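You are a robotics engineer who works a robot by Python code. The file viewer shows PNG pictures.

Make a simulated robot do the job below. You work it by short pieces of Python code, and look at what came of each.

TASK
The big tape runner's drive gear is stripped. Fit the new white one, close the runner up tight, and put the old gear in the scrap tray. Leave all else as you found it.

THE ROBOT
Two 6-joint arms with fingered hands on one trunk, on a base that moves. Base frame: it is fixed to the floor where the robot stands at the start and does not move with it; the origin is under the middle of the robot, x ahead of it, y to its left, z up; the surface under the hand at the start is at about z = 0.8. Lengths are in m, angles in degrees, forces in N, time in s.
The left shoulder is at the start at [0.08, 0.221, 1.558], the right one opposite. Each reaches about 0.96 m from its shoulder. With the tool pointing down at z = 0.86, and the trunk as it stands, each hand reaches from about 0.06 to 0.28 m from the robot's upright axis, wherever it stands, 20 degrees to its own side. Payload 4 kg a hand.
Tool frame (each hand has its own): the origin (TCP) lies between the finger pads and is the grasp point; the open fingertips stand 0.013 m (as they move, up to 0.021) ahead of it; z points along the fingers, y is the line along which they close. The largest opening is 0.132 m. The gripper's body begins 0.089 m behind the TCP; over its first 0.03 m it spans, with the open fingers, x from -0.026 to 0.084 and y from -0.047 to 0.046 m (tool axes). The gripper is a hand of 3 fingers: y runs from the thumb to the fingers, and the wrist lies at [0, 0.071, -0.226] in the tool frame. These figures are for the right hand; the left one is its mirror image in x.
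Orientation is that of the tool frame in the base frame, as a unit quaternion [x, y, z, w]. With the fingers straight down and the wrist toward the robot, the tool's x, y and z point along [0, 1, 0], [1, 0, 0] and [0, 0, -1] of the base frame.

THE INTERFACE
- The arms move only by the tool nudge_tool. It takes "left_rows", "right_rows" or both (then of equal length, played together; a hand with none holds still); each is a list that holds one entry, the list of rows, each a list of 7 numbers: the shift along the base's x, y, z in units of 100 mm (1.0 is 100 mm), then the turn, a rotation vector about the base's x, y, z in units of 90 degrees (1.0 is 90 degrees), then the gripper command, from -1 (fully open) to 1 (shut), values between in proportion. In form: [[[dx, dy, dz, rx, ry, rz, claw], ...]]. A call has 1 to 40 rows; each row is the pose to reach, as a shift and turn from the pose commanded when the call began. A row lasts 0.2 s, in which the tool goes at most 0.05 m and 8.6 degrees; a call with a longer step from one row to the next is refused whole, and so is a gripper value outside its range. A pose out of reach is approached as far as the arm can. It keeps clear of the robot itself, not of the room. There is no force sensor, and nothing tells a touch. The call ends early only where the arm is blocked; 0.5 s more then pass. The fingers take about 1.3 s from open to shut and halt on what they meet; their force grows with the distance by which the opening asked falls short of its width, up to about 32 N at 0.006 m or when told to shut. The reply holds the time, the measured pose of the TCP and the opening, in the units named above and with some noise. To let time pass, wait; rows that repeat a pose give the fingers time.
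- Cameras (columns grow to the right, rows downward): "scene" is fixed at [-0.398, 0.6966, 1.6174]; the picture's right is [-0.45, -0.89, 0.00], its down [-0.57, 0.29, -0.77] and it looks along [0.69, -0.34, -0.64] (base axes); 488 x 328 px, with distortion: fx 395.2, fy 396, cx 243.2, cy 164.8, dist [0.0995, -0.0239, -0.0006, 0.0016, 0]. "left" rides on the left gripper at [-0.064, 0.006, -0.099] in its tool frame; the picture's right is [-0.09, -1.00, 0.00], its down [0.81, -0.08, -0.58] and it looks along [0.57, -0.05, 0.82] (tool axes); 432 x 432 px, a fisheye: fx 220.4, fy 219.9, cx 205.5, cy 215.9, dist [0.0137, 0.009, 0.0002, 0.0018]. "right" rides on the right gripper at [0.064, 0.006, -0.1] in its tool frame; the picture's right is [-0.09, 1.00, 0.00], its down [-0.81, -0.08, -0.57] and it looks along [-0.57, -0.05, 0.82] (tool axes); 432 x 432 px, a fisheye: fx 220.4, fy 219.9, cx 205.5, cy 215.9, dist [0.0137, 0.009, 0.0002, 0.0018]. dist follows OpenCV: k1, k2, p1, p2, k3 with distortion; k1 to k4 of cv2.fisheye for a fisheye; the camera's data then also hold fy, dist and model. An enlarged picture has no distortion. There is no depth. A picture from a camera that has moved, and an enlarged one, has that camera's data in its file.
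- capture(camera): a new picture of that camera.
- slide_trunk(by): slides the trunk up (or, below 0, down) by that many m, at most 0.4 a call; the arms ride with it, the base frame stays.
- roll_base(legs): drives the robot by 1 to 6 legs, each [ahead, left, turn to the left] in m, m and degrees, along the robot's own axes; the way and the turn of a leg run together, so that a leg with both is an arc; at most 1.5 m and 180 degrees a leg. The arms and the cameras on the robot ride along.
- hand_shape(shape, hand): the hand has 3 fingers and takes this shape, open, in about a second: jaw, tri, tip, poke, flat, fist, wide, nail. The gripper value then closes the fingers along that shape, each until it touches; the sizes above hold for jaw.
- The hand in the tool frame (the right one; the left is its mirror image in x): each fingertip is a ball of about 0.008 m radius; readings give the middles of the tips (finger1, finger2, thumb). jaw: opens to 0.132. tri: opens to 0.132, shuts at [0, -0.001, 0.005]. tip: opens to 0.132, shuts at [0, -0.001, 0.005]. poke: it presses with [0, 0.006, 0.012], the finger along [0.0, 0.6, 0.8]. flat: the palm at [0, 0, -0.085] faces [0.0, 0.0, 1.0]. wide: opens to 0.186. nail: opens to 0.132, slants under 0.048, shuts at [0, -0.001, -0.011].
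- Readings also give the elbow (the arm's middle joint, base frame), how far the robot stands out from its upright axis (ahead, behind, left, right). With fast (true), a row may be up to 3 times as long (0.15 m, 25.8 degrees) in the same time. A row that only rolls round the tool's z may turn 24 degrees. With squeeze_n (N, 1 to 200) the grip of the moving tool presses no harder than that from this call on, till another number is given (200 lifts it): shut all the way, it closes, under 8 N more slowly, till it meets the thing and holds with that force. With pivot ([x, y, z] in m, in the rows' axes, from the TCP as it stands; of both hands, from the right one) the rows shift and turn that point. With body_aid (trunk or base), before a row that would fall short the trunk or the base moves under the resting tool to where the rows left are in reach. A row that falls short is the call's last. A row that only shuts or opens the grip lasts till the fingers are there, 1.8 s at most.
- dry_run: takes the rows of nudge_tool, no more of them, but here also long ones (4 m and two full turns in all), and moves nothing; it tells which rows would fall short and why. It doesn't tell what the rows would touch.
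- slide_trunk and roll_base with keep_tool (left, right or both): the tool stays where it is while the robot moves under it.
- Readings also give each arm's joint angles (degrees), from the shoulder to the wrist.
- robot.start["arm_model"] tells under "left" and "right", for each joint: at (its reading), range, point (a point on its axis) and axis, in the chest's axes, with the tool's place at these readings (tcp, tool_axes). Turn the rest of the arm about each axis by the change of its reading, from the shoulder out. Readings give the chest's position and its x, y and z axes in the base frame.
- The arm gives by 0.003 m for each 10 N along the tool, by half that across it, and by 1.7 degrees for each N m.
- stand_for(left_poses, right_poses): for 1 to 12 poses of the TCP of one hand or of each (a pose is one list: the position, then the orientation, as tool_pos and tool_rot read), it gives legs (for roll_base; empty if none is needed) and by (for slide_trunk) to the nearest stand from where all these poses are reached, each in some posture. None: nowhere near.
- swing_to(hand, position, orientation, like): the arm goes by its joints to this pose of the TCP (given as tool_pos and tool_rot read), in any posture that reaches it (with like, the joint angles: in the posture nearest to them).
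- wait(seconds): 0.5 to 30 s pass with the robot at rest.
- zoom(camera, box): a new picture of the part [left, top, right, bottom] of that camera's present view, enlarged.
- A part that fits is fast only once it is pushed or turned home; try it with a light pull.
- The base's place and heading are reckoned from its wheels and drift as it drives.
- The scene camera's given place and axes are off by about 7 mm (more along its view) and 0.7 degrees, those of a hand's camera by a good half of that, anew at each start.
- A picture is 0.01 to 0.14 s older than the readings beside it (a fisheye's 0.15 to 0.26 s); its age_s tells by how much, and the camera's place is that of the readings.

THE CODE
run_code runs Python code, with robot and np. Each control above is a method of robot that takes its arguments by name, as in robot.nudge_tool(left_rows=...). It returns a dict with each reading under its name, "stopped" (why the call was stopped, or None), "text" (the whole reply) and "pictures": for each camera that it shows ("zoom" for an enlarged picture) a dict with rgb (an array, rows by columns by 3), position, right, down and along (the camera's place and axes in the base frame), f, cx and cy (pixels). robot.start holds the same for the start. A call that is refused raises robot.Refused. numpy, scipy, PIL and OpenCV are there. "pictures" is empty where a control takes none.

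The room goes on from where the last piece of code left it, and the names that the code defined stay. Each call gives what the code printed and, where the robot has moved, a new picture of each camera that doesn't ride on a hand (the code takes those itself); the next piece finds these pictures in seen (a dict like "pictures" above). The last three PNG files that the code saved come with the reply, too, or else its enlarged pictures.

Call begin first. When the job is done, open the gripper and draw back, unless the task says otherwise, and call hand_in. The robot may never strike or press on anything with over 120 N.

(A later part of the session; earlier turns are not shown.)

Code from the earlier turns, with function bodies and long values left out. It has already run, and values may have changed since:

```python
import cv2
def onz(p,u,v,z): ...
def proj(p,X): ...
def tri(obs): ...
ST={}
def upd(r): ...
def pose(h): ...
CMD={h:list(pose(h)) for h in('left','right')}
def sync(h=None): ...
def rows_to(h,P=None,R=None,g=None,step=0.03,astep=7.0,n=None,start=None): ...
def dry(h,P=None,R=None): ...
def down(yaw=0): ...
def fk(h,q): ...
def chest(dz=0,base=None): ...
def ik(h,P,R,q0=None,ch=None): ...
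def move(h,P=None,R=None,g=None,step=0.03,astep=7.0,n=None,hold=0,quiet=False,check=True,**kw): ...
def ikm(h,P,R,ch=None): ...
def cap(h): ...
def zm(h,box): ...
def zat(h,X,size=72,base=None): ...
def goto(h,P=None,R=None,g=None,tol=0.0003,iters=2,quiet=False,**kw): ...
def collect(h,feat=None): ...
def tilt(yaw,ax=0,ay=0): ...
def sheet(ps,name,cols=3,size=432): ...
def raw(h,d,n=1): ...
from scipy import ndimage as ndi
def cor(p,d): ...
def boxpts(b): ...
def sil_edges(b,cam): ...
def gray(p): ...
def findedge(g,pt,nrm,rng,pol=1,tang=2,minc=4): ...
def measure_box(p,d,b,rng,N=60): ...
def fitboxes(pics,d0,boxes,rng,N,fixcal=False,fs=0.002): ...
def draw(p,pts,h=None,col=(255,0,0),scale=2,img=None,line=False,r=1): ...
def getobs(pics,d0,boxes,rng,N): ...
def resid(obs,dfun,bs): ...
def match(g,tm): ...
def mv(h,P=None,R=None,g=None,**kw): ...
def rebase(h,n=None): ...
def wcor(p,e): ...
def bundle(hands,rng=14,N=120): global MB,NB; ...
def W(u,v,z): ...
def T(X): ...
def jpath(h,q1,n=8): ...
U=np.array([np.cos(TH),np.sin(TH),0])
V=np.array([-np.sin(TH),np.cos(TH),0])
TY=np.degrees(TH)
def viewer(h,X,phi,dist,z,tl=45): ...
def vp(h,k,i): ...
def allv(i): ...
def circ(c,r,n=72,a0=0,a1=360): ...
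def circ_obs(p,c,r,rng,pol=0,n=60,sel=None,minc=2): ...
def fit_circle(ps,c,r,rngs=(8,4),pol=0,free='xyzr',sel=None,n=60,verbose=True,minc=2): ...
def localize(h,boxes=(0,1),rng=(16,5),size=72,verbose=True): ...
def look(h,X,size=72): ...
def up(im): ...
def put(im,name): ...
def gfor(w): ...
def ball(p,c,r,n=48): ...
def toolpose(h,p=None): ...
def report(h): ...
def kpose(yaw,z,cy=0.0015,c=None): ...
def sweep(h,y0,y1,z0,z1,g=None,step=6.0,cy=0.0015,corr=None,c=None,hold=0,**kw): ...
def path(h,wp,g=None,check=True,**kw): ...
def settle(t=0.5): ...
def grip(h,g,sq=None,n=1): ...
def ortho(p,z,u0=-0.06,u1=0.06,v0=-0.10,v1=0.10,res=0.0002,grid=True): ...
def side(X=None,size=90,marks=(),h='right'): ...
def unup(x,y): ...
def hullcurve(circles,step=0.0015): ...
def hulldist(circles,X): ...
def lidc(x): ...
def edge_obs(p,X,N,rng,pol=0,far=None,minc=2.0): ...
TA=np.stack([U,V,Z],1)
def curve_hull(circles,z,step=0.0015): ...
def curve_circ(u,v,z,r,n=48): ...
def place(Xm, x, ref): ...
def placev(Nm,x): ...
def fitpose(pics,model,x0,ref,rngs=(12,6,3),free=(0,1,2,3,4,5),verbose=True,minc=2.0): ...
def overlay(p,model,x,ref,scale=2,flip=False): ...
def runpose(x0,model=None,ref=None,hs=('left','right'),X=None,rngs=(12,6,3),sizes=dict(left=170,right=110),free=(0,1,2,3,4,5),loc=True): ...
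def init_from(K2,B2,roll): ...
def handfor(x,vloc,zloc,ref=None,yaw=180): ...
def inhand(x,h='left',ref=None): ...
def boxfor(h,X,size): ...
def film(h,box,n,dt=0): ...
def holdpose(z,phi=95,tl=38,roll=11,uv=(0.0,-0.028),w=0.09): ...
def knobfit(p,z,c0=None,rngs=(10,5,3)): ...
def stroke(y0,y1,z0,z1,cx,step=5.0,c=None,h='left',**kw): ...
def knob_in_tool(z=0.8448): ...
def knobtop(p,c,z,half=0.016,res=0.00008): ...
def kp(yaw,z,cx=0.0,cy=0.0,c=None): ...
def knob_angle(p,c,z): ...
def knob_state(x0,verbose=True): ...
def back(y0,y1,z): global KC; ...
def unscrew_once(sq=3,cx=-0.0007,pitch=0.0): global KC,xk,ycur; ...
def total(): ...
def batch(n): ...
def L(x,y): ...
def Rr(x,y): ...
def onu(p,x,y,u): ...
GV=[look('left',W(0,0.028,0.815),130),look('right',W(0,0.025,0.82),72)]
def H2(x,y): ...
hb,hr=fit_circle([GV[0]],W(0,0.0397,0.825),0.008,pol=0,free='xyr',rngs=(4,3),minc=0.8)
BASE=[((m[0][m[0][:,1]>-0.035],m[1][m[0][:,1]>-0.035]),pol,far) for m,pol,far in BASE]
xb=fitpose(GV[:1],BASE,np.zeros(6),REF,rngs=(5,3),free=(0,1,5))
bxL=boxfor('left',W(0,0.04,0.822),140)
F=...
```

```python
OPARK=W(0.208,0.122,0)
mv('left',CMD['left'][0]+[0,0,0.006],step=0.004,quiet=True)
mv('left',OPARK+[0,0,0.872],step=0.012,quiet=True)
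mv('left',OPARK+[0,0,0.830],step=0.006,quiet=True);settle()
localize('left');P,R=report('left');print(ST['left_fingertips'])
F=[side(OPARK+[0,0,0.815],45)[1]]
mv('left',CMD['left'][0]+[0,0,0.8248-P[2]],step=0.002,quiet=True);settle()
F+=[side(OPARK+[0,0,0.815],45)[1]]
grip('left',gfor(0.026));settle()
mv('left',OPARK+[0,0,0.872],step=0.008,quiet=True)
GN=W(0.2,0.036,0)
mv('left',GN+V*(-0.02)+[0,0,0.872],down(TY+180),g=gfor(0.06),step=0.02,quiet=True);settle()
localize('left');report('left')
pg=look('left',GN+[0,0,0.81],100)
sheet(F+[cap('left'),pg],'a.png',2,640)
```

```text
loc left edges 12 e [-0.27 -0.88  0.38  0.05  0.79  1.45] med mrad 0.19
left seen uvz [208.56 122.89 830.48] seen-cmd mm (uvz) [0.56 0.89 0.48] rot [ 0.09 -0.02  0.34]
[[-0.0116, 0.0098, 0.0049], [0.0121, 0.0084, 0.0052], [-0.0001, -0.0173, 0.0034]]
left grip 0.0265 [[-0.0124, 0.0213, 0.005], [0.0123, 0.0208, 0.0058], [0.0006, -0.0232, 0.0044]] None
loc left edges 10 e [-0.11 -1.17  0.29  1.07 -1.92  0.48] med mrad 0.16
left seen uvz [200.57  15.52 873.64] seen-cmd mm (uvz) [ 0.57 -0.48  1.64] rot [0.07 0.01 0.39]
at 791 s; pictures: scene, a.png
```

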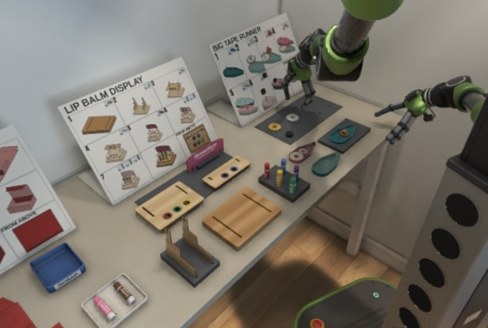

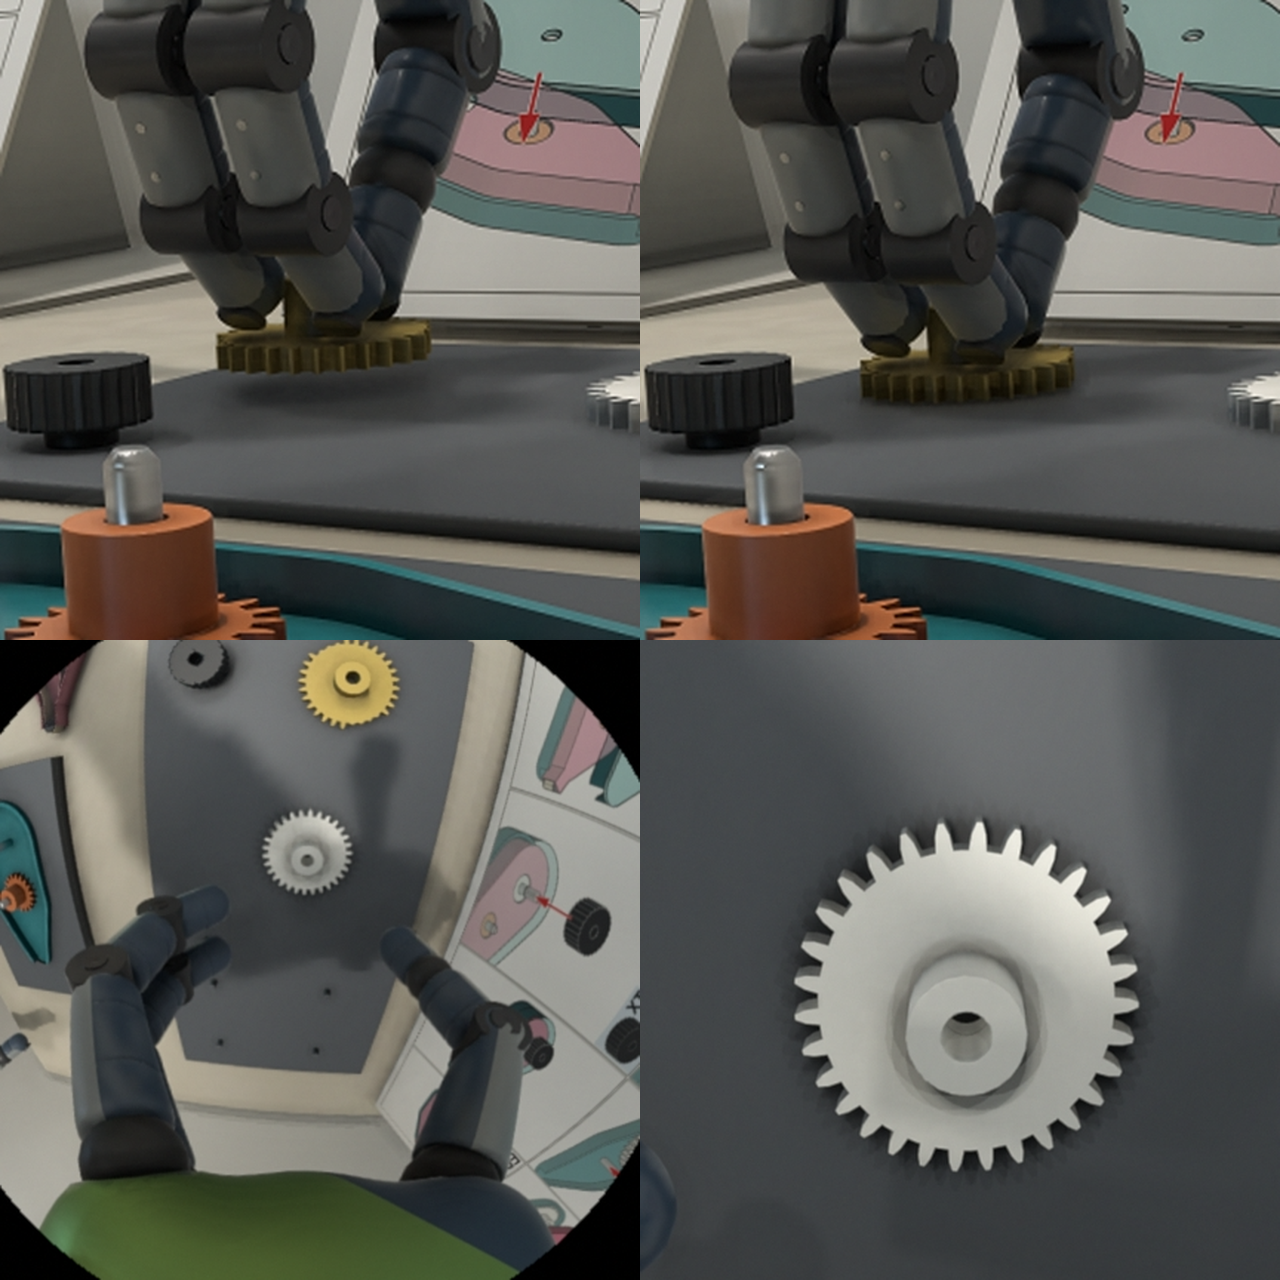

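```python
def teeth(p,c,r,n,arc=(0,360),chan=None,Rm=None):
    a=np.radians(np.arange(arc[0],arc[1],0.25)); D=np.outer(np.cos(a),U)+np.outer(np.sin(a),V)
    if Rm is not None: D=Rm.apply(D)
    uv=proj(p,np.array(c)+r*D); im=np.asarray(p['rgb']).astype(float); g=im.mean(2) if chan is None else im@np.array(chan)
    s_=ndi.map_coordinates(g,[uv[:,1],uv[:,0]],order=1); s_=s_-ndi.uniform_filter1d(s_,int(360/n/0.25),mode='nearest')
    amps={k:abs((s_*np.exp(1j*k*a)).mean()) for k in range(n-3,n+4)}
    zc=(s_*np.exp(1j*n*a)).mean(); ph=np.degrees(np.angle(zc))/n
    return ph%(360/n),round(abs(zc),1),max(amps,key=amps.get)
g0=onz(pg,(966-640)*432/640,(1037-640)*432/640,0.8181);print(T(g0))
gh,gr=fit_circle([pg],g0,0.008,pol=0,free='xyr',rngs=(5,3),minc=0.8)
gb,gbr=fit_circle([pg],g0,0.0033,pol=0,free='xyr',rngs=(4,3),minc=0.8)
GN=np.r_[gh[:2],0]
print('white tooth angle (from +u)',teeth(pg,GN+[0,0,0.8078],0.0222,30))
ob,_=fit_circle([GV[0]],W(0.0003,0.003,0.825),0.008,pol=0,free='xyr',rngs=(4,3),minc=0.6)
print('orange',teeth(GV[0],np.r_[ob[:2],0.8145],0.0135,18,arc=(-20,200),chan=[1,-1,0]))
print('old yellow',teeth(GV[0],np.r_[hb[:2],0.8145],0.0222,30,chan=[1,0,-1]))
put(ortho(pg,0.8078,T(GN)[0]-0.03,T(GN)[0]+0.03,T(GN)[1]-0.03,T(GN)[1]+0.03,0.0001),'a.png')
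```

```text
[0.2001 0.0317 0.8181]
circle [ 0.6351 -0.026   0.8181] uv [200.07  31.7  818.1 ] r 7.95 n 57 med 0.026
circle [ 0.6351 -0.026   0.8181] uv [200.08  31.72 818.1 ] r 3.33 n 60 med 0.017
white tooth angle (from +u) (np.float64(7.939520728186437), np.float64(37.6), 30)
circle [ 0.4586 -0.1233  0.825 ] uv [  0.62   2.79 825.  ] r 8.05 n 56 med 0.028
orange (np.float64(2.877757111157421), np.float64(13.3), 19)
old yellow (np.float64(3.7648854184819003), np.float64(22.7), 30)
at 791 s; pictures: a.png
```

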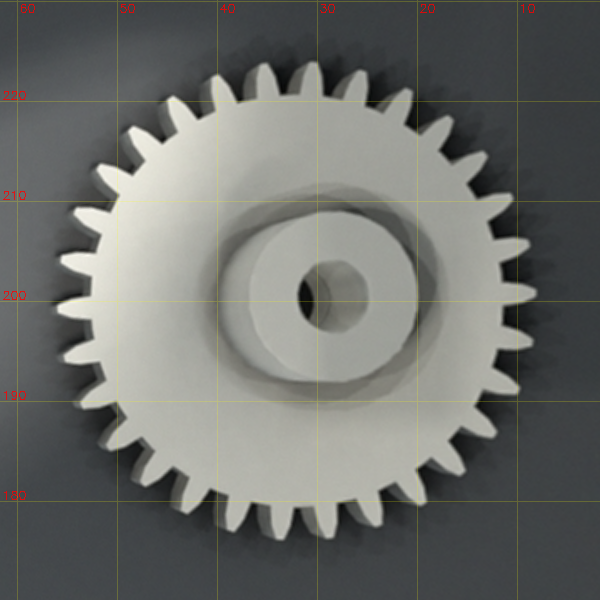

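```python
def servo(h,P,R=None,n=2,tol=0.0003,**kw):
    for i in range(n):
        settle();localize(h,verbose=False);Ps,Rs=toolpose(h); d=np.array(P)-Ps
        if np.linalg.norm(d)<tol: break
        mv(h,CMD[h][0]+d,R,quiet=True,check=False,**kw)
    settle();localize(h,verbose=False);Ps,Rs=toolpose(h);print('servo left-over uvz',((Ps-P)@TA*1000).round(2))
    return Ps,Rs
Rgear=tilt(TY+180,-4,0)
mv('left',GN+[0,0,0.845],Rgear,g=gfor(0.026),step=0.012,quiet=True)
mv('left',GN+[0,0,0.829],step=0.005,quiet=True)
servo('left',GN-U*0.0003+[0,0,0.8246],step=0.002)
F=[side(GN+[0,0,0.818],40)[1],zm('left',bxL)]
grip('left',1,1);settle(1);print(ST['left_grip_width'],ST['left_fingertips'])
F+=[side(GN+[0,0,0.818],40)[1],zm('left',bxL)]
mv('left',CMD['left'][0]+[0,0,0.006],step=0.0015,quiet=True);settle();print(ST['left_grip_width'],ST['left_fingertips'])
F+=[side(GN+[0,0,0.818],40)[1],zm('left',bxL)]
sheet(F,'a.png',2,560)
```

```text
servo left-over uvz [ 0.18  0.27 -0.71]
left grip 0.0161 [[-0.0121, 0.0167, 0.0049], [0.012, 0.0137, 0.0049], [0.0, -0.0188, 0.0041]] None
0.0149 [[-0.0121, 0.0167, 0.0049], [0.012, 0.0137, 0.0049], [0.0, -0.0188, 0.0041]]
0.0016 [[-0.0124, 0.0101, 0.0055], [0.0121, 0.0068, 0.0061], [0.0004, -0.0098, 0.0038]]
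at 802 s; pictures: scene, a.png
```

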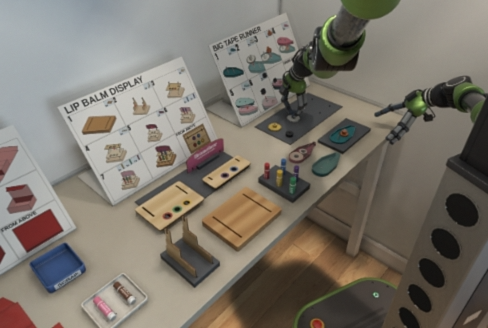

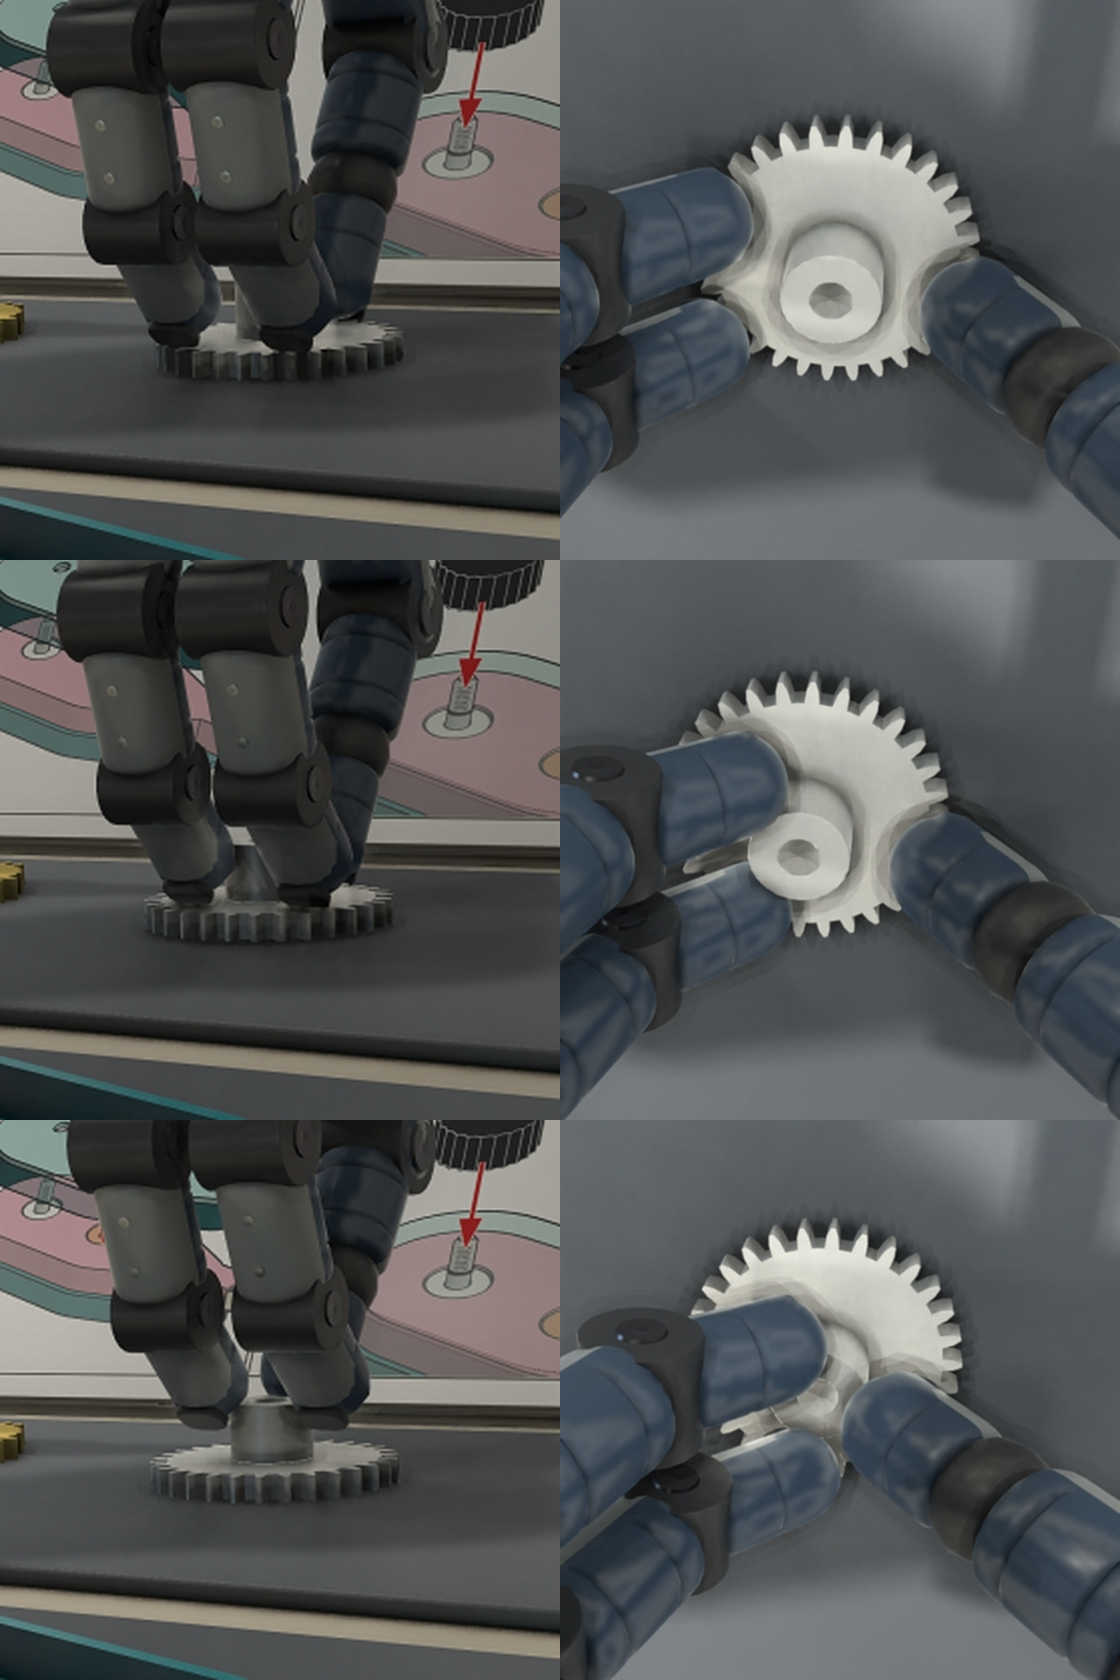

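```python
grip('left',gfor(0.028),1)
mv('left',CMD['left'][0]+[0,0,0.012],step=0.006)
settle()
localize('left'); report('left')
cg=W(0.197,0.0317,0.8181)
p=look('left',cg,110)
b=cap('left')
sheet([b,p],'a.png',2,700)
```

```text
left grip 0.0286 [[-0.012, 0.0218, 0.0046], [0.0124, 0.0219, 0.0047], [-0.001, -0.0235, 0.0038]] None
left at [ 0.6355 -0.027   0.8399] err mm [0.5 0.9 0.1] rot err [ 0.12 -0.19  0.39] w 0.0284 t 803.6
loc left edges 10 e [ 0.44 -0.27  0.2   0.23 -1.77  1.69] med mrad 0.2
left seen uvz [199.07  30.05 840.64] seen-cmd mm (uvz) [-0.29  0.18  0.83] rot [ 0.11 -0.18  0.37]
at 804 s; pictures: scene, a.png
```

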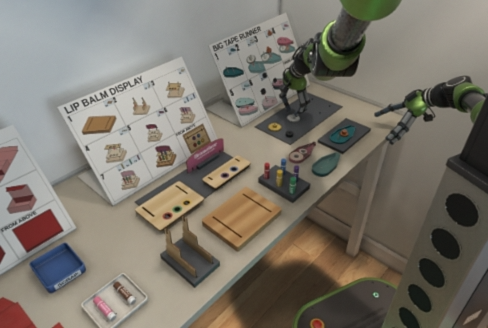

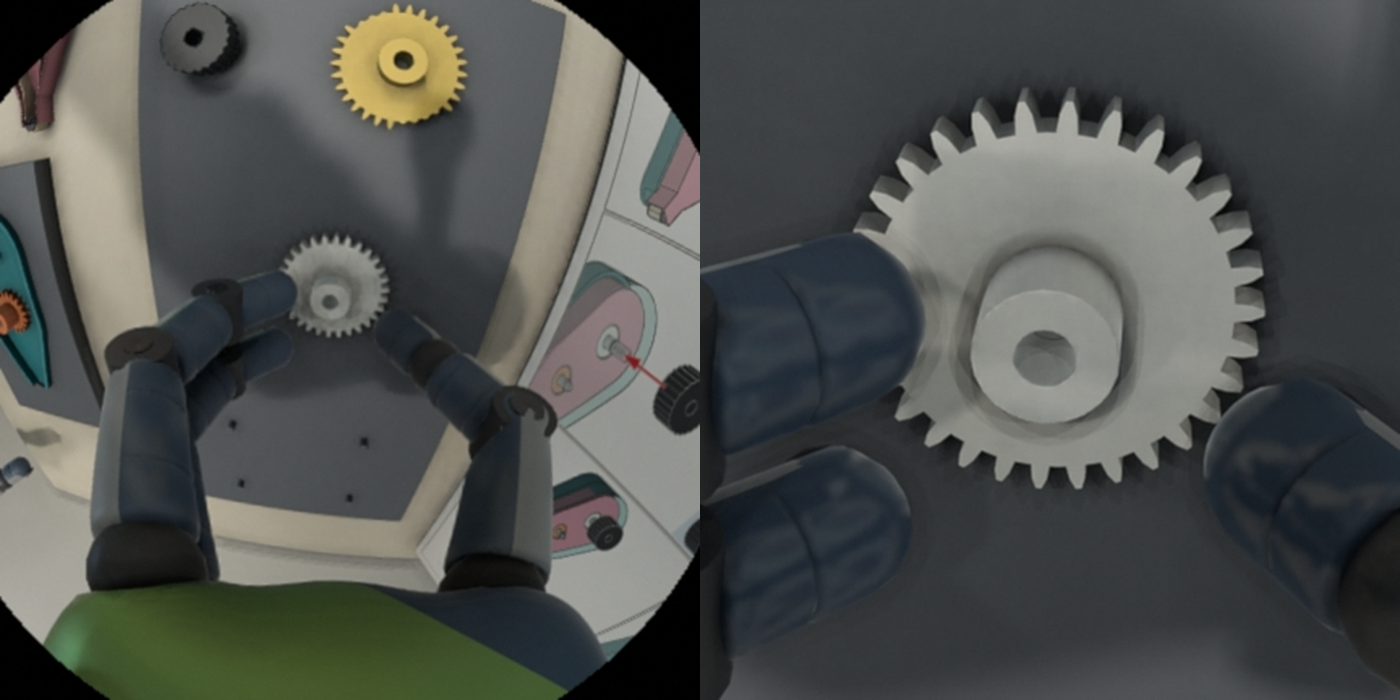

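```python
c0=onz(p,(1045-700)*432/700,358*432/700,0.8181) if True else None
print(c0,T(c0))
c0=np.array(c0).ravel()
cb,rb=fit_circle([p],c0,0.0033,rngs=(6,3),free='xyr')
ch,rh=fit_circle([p],cb,0.008,rngs=(6,3),free='xyr')
cd=np.r_[cb[:2],0.8078]
print(teeth(p,cd,0.0218,30,arc=(-60,130)))
im=draw(p,circ(cb,rb),line=True); im=draw(p,circ(ch,rh),img=im,line=True); im=draw(p,circ(cd,0.0232),img=im,line=True)
put(im,'a.png')
```

```text
[ 0.6316 -0.0279  0.8181] [0.1962 0.0312 0.8181]
circle [ 0.6316 -0.0279  0.8181] uv [196.11  31.14 818.1 ] r 3.36 n 60 med 0.015
circle [ 0.6315 -0.0279  0.8181] uv [196.09  31.16 818.1 ] r 8.0 n 57 med 0.023
(np.float64(8.434647740355526), np.float64(22.7), 30)
at 804 s; pictures: a.png
```

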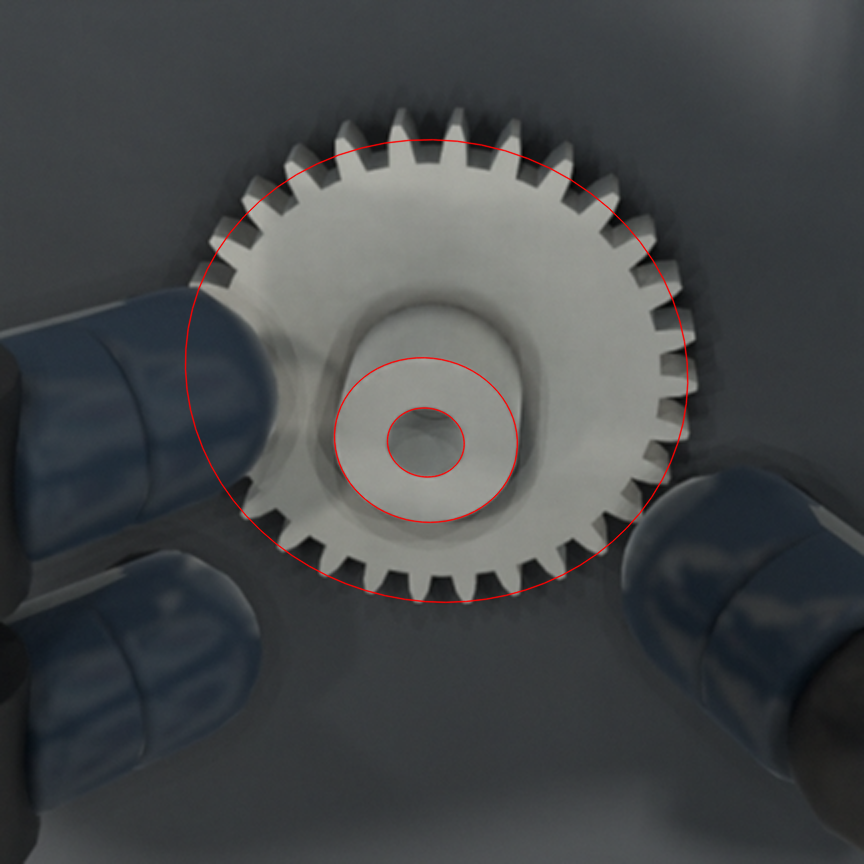

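```python
ims=[]
for z in (0.8078,0.8070):
    cd=np.r_[cb[:2],z]
    im=draw(p,circ(cd,0.024),line=True); im=draw(p,circ(cd,0.0206),img=im,line=True,col=(0,255,0)); im=draw(p,circ(cd,0.008),img=im,line=True,col=(0,255,0)); ims.append(im)
sheet(ims,'a.png',2,864)
```

```text
at 804 s; pictures: a.png
```

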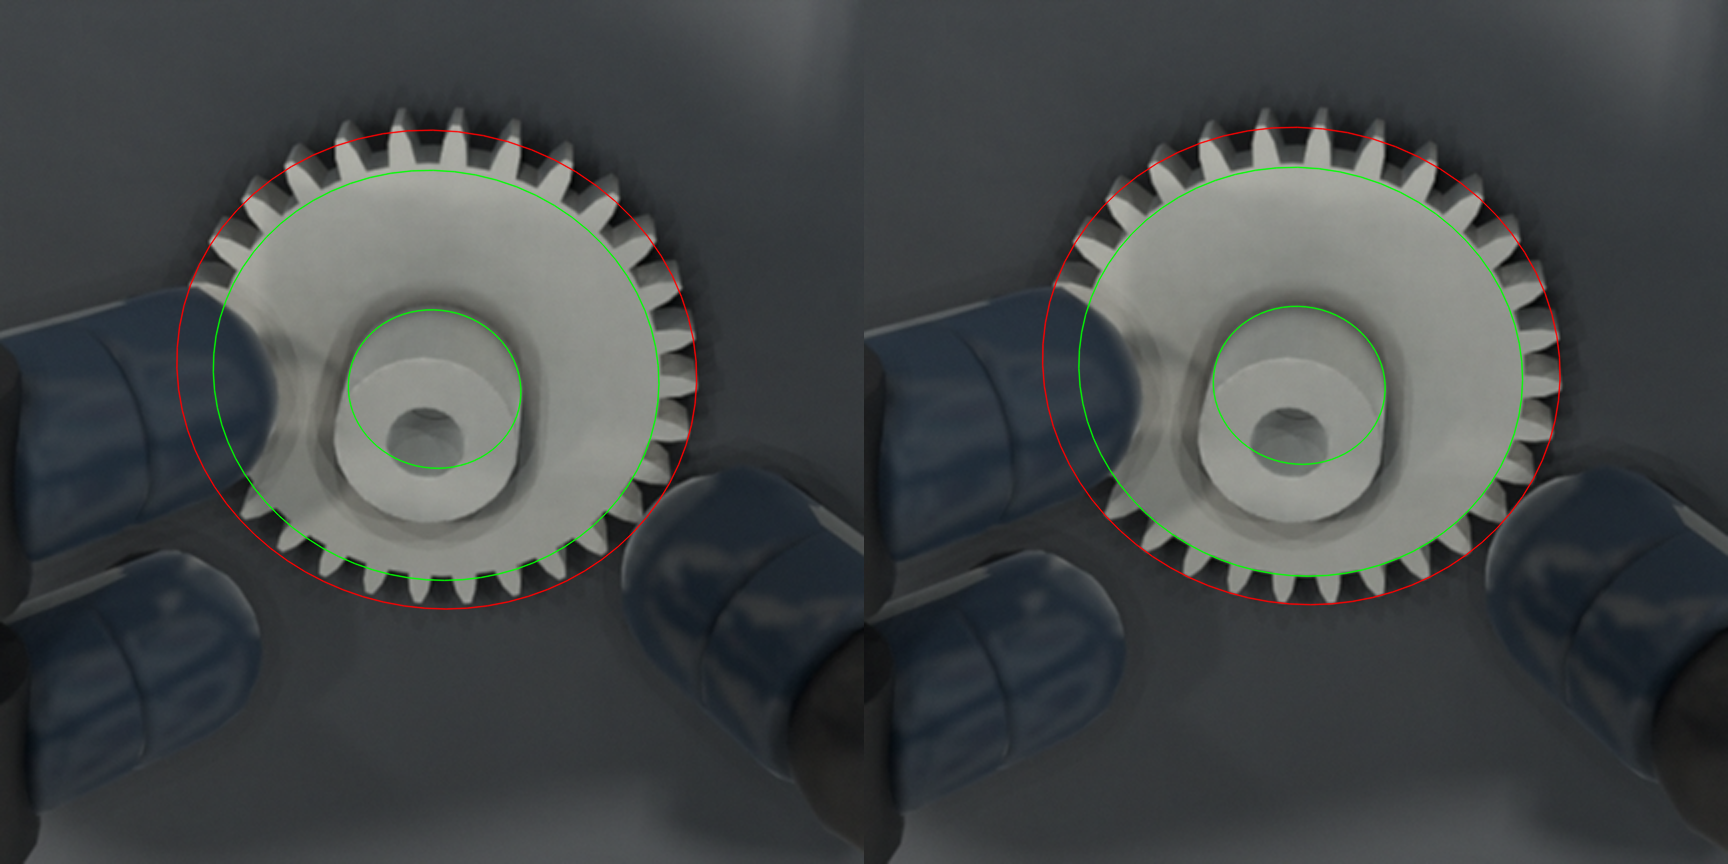

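```python
p1=p
P0=CMD['left'][0].copy()
mv('left',P0+[0,0,0.02],quiet=True)
mv('left',W(0.15,-0.015,0.858),down(TY+180),g=gfor(0.09))
settle(); localize('left'); report('left')
p2=look('left',cb,110)
cb2,rb2=fit_circle([p1,p2],cb,0.0033,rngs=(8,4,3),free='xyzr')
ch2,rh2=fit_circle([p1,p2],cb2,0.008,rngs=(6,3),free='xyzr')
ims=[]
for q in (p1,p2):
    cd=np.r_[cb2[:2],0.8078]
    im=draw(q,circ(cd,0.024),line=True); im=draw(q,circ(cd,0.0206),img=im,line=True,col=(0,255,0)); im=draw(q,circ(ch2,rh2),img=im,line=True); ims.append(im)
sheet(ims,'a.png',2,864)
```

```text
left at [ 0.6051 -0.0853  0.8601] err mm [0.4 2.  2.1] rot err [0.07 0.09 0.3 ] w 0.0897 t 806.7
loc left edges 9 e [-0.27 -0.69  0.   -0.71 -1.29 -0.34] med mrad 0.12
left seen uvz [149.54 -14.55 859.91] seen-cmd mm (uvz) [-0.46  0.45  1.91] rot [-0.08  0.03  0.34]
circle [ 0.6313 -0.0271  0.8196] uv [196.11  31.96 819.59] r 3.33 n 120 med 0.024
circle [ 0.6312 -0.0271  0.8196] uv [196.06  31.98 819.61] r 7.83 n 116 med 0.061
at 807 s; pictures: scene, a.png
```

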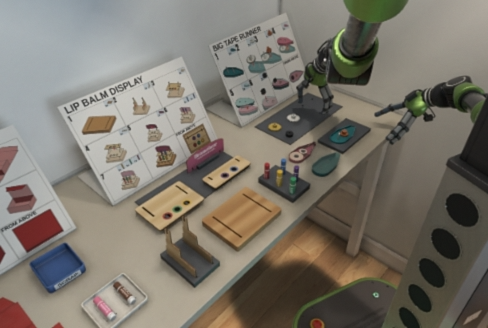

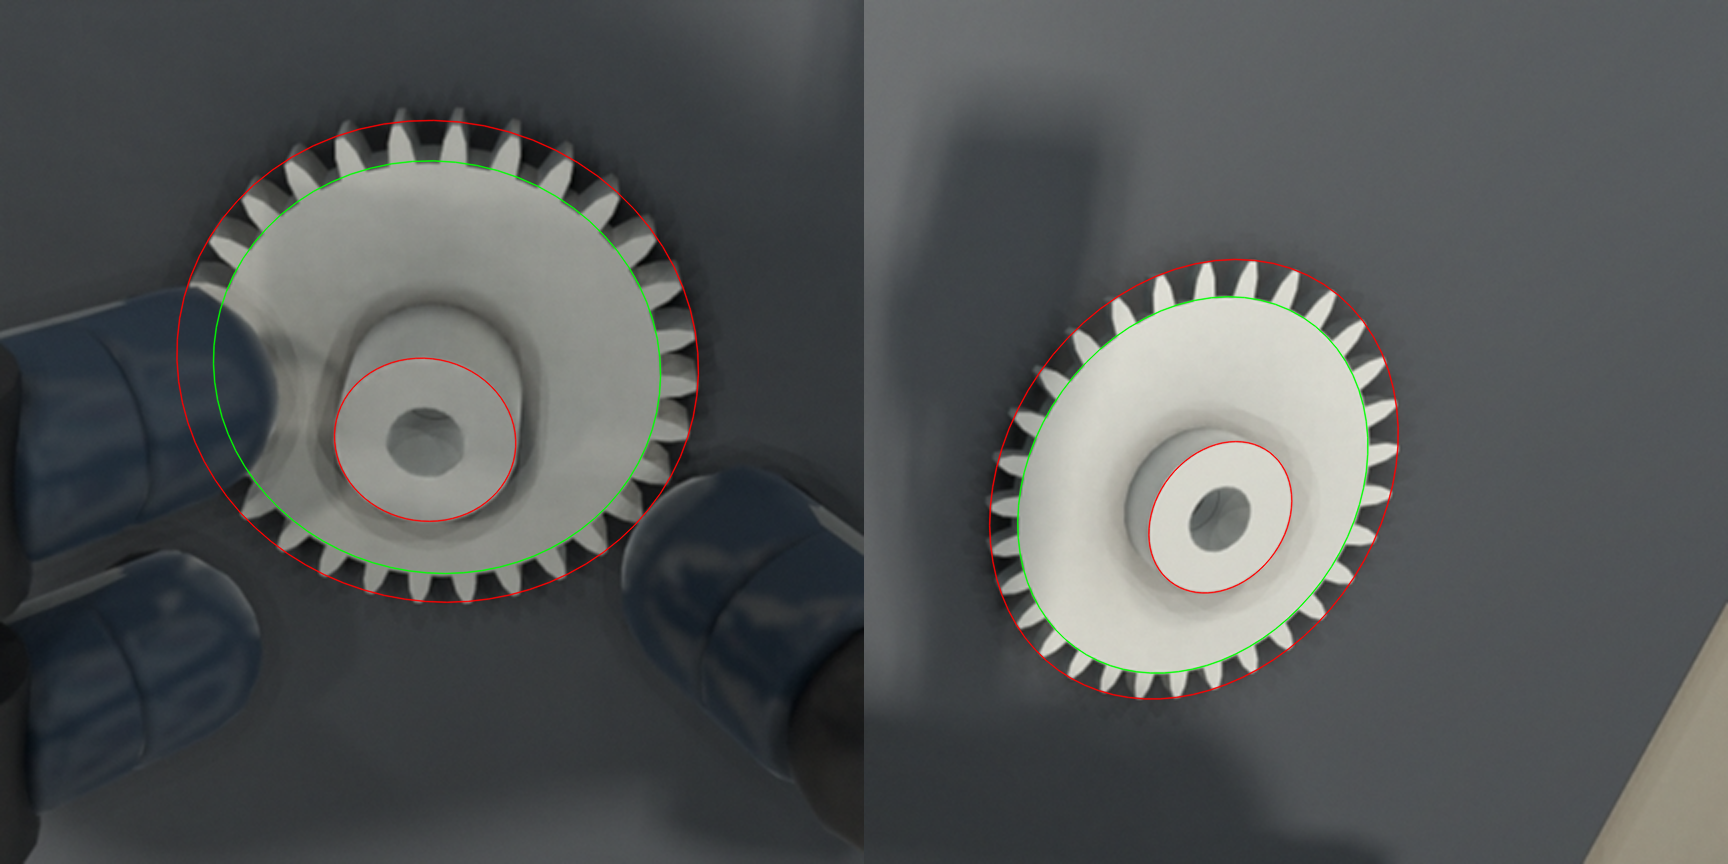

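```python
CW=ch2.copy()
o=Rgear.apply([0,-0.001,0.005]); Pg=np.r_[CW[:2]-o[:2],0.8253]
mv('left',Pg+[0,0,0.025],Rgear,g=gfor(0.028))
mv('left',Pg+[0,0,0.008],step=0.01)
servo('left',Pg+[0,0,0.008])
mv('left',CMD['left'][0]+[0,0,-0.006],step=0.003,quiet=True)
servo('left',Pg+[0,0,0.002],n=1)
mv('left',CMD['left'][0]+[0,0,-0.002],step=0.002,quiet=True); settle()
localize('left'); report('left')
p=look('left',CW,110); put(cv2.resize(p['rgb'],None,fx=2,fy=2),'a.png')
```

```text
left at [ 0.6317 -0.0292  0.852 ] err mm [ 1.1 -1.8  1.7] rot err [0.05 0.13 0.23] w 0.0359 t 808.3
left at [ 0.6318 -0.029   0.8354] err mm [ 1.2 -1.6  2.1] rot err [ 0.08 -0.03  0.23] w 0.0278 t 809.4
servo left-over uvz [ 1.15  0.67 -0.59]
servo left-over uvz [-0.73  0.66  0.11]
loc left edges 5 e [-0.9   0.55  0.66  0.61  1.    0.23] med mrad 0.05
left seen uvz [194.99  31.68 825.84] seen-cmd mm (uvz) [0.11 0.67 2.43] rot [0.16 0.09 0.3 ]
at 816 s; pictures: scene, a.png
```

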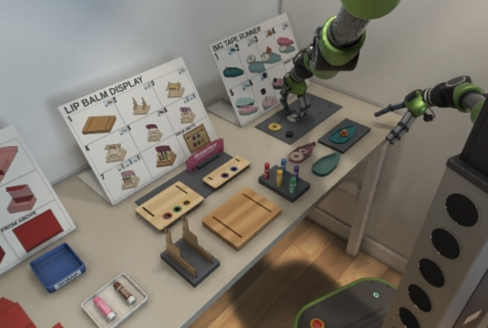

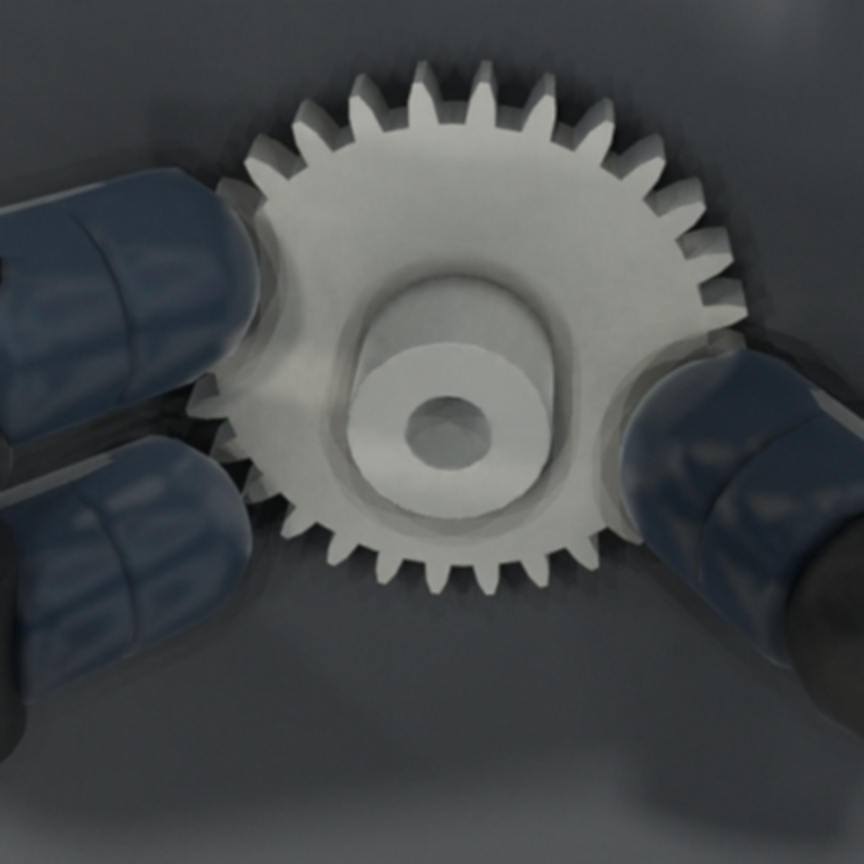

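```python
def hub_in_tool(c0,h='left',verbose=True):
    p=look(h,c0,110); P,R=toolpose(h)
    c,r=fit_circle([p],c0,0.00333,rngs=(12,6,3),free='xy',verbose=False)
    c2,r2=fit_circle([p],c,0.00783,rngs=(6,3),free='xyz',verbose=False)
    t=R.inv().apply(c-P); t2=R.inv().apply(c2-P)
    if verbose: print('bore uvz',(T(c)*1000).round(2),'in tool',(t*1000).round(2),'| by size',(T(c2)*1000).round(2),(t2*1000).round(2))
    return c,t,p,c2,t2
c,t,p,c2,t2=hub_in_tool(CW)
print(ST['left_fingertips'])
```

```text
bore uvz [195.92  32.58 819.61] in tool [-0.87 -1.37  6.15] | by size [195.93  33.39 820.92] [-1.69 -1.29  4.84]
[[-0.0115, 0.0216, 0.0053], [0.0119, 0.0222, 0.0053], [0.0005, -0.0242, 0.0045]]
at 816 s; pictures: 2907_zoom.png
```

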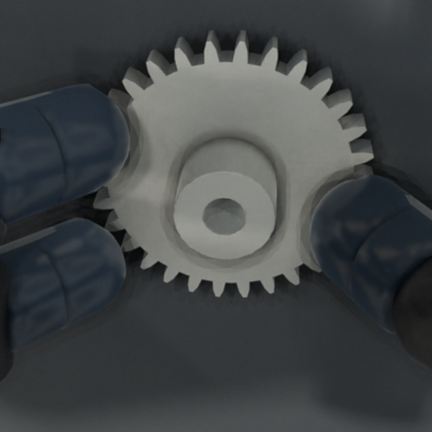

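```python
d=Rgear.apply([-0.0011,-0.0003,0]); d[2]=0
mv('left',CMD['left'][0]+d,n=1,check=False); settle()
grip('left',1,1); settle()
print(ST['left_grip_width'],ST['left_fingertips'])
localize('left'); report('left')
c,t,p,c2,t2=hub_in_tool(CW)
put(cv2.resize(p['rgb'],None,fx=2,fy=2),'a.png')
```

```text
left at [ 0.6307 -0.0269  0.8248] err mm [0.3 0.4 1.4] rot err [ 0.08 -0.03  0.23] w 0.0278 t 816.6
left grip 0.0088 [[-0.0116, 0.0137, 0.0048], [0.0122, 0.014, 0.0048], [-0.0001, -0.0121, 0.0039]] None
0.0084 [[-0.0121, 0.013, 0.0052], [0.0122, 0.014, 0.0048], [-0.0001, -0.0121, 0.0039]]
loc left edges 5 e [-1.    0.8   0.1   1.81 -0.    0.24] med mrad 0.09
left seen uvz [195.51  33.49 825.69] seen-cmd mm (uvz) [0.33 1.37 2.29] rot [0.13 0.14 0.25]
bore uvz [195.42  30.5  819.61] in tool [ 3.01 -0.33  6.06] | by size [195.29  29.3  816.71] [ 4.21 -0.4   8.97]
at 819 s; pictures: scene, a.png
```

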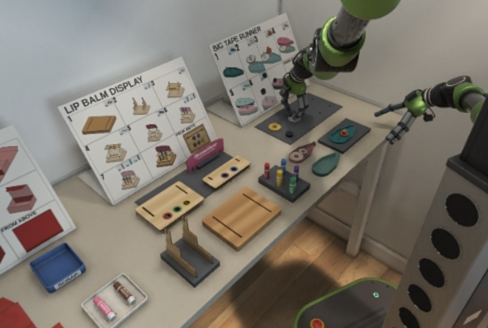

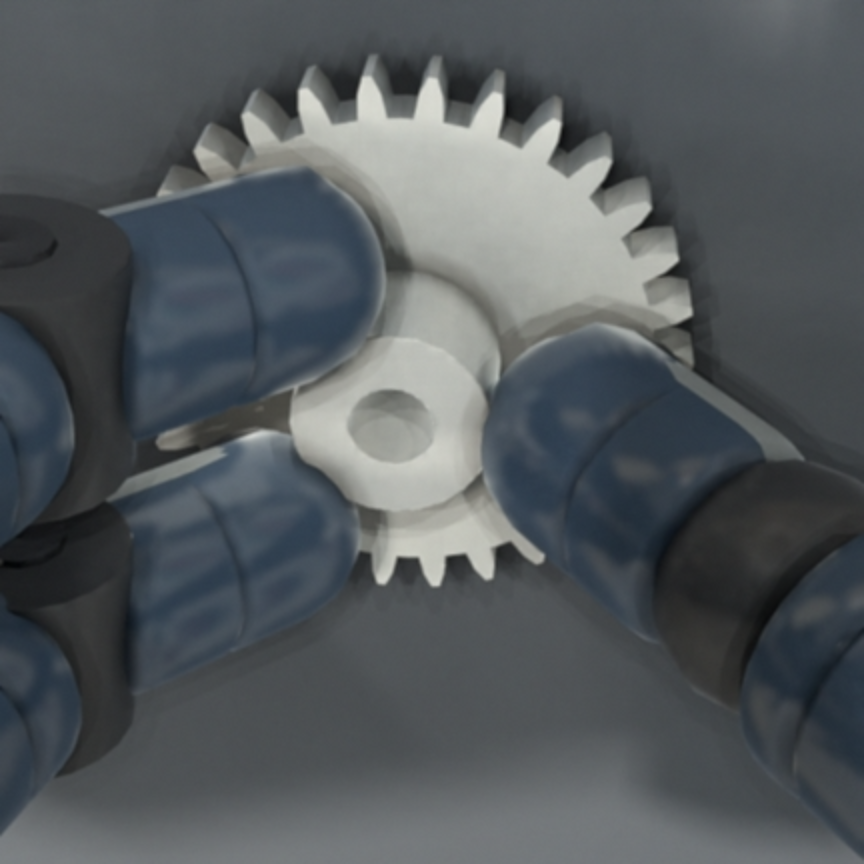

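```python
pa=zm('left',bxL)
mv('left',CMD['left'][0]+[0,0,0.004],step=0.002); settle()
print(ST['left_grip_width'],ST['left_fingertips'])
pb=zm('left',bxL)
localize('right',verbose=False)
ps,ims=side(np.r_[CW[:2],0.815],40)
sheet([pa,pb,ims],'a.png',3,600)
```

```text
left at [ 0.6307 -0.0249  0.8261] err mm [ 0.3  2.4 -1.3] rot err [ 0.08 -0.03  0.23] w 0.0084 t 819.7
0.0084 [[-0.0121, 0.013, 0.0052], [0.0122, 0.014, 0.0048], [-0.0001, -0.0121, 0.0039]]
at 820 s; pictures: scene, a.png
```

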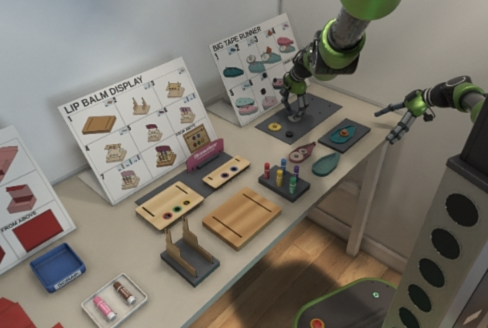

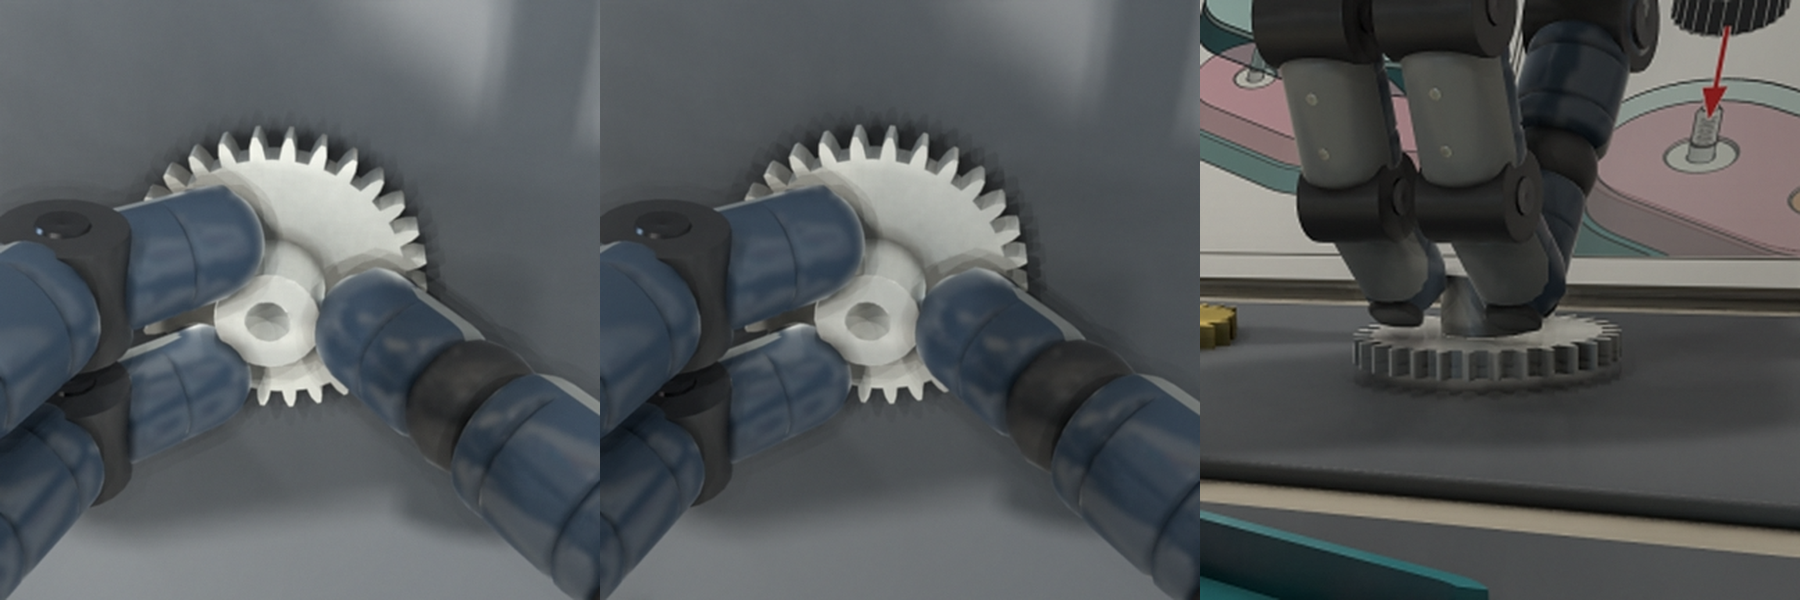

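```python
P=CMD['left'][0].copy()
mv('left',np.r_[P[:2],0.875],step=0.012,quiet=True)
mv('left',W(0.03,0.040,0.875),step=0.02); settle()
localize('left'); report('left')
b=cap('left')
pA=look('left',W(0,0.02,0.82),150)
pb=zm('left',bxL)
sheet([b,pA,pb],'a.png',3,600)
print(ST['left_grip_width'],ST['left_fingertips'])
```

```text
left at [ 0.4746 -0.076   0.877 ] err mm [1.6 2.2 2. ] rot err [ 0.11 -0.19  0.23] w 0.0083 t 824.4
loc left edges 14 e [ 0.74 -0.25 -0.31  1.31 -1.13  0.37] med mrad 0.11
left seen uvz [ 31.05  40.33 876.74] seen-cmd mm (uvz) [1.05 0.33 1.74] rot [0.11 0.03 0.3 ]
0.0083 [[-0.0121, 0.013, 0.0052], [0.0122, 0.014, 0.0048], [-0.0001, -0.0121, 0.0039]]
at 825 s; pictures: scene, a.png
```

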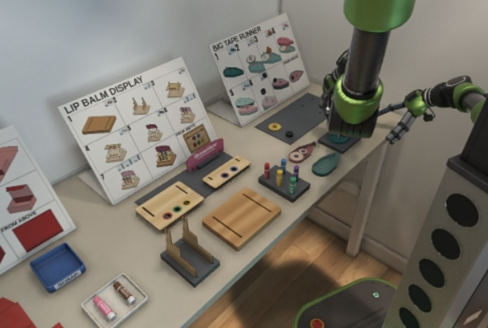

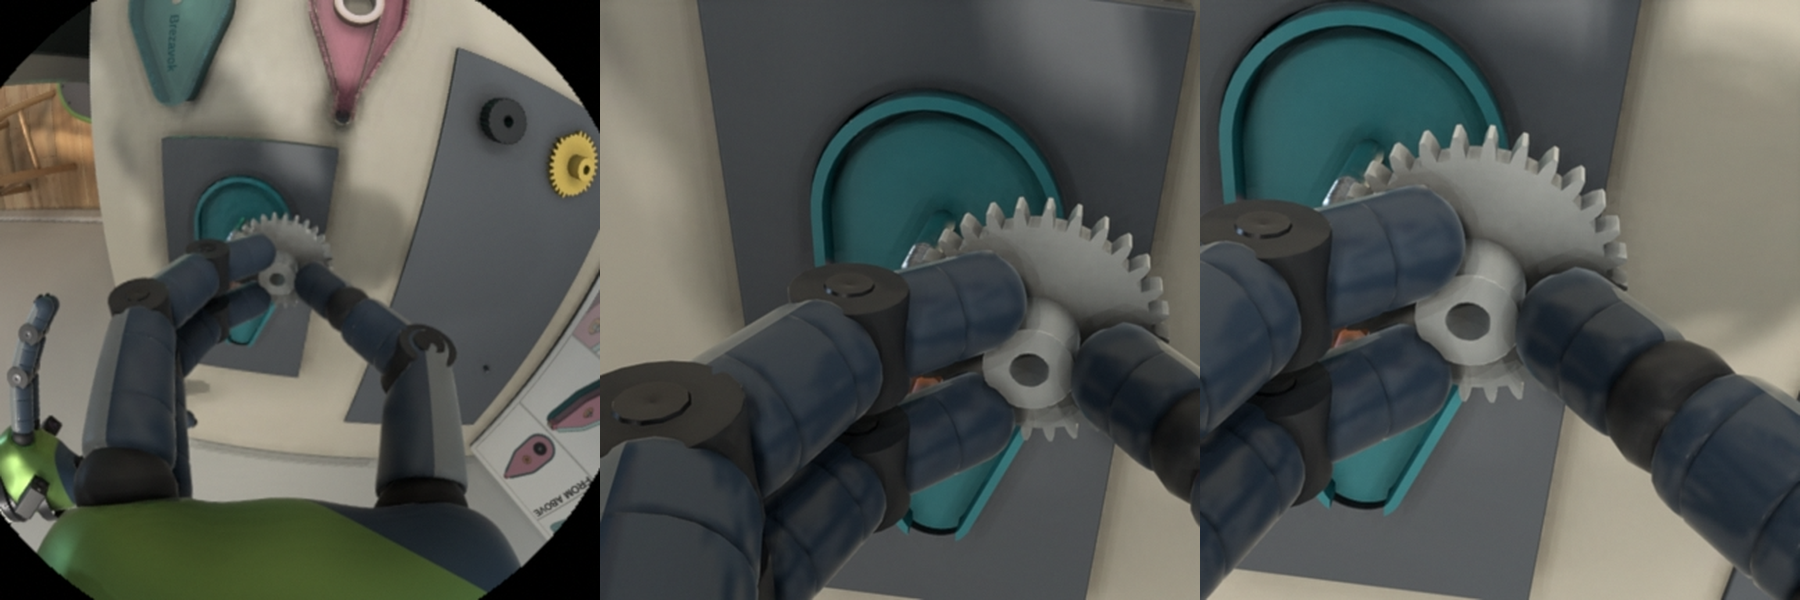

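```python
mv('left',W(0.015,-0.028,0.875),step=0.02); settle()
localize('left'); report('left')
pA=look('left',W(0,0.04,0.83),70)
pB=look('left',W(0,0.003,0.82),70)
pW=look('left',W(0,0.02,0.82),150)
localize('right'); ps,ims=side(W(0,0.022,0.828),70)
sheet([pA,pB,pW,ims],'a.png',2,800)
print(BASE and len(BASE), xb)
```

```text
left at [ 0.482  -0.1452  0.876 ] err mm [-0.9  1.9  1. ] rot err [0.25 0.   0.48] w 0.0083 t 826.3
loc left edges 8 e [-0.11  0.66  0.25  0.68 -0.52  1.33] med mrad 0.09
left seen uvz [ 14.69 -27.04 876.87] seen-cmd mm (uvz) [-0.31  0.96  1.87] rot [0.05 0.04 0.29]
loc right edges 26 e [ 0.71  0.12  1.29 -1.08  1.13  1.17] med mrad 0.11
2 [ 0.0002 -0.0003  0.      0.      0.      0.0003]
at 827 s; pictures: scene, a.png
```

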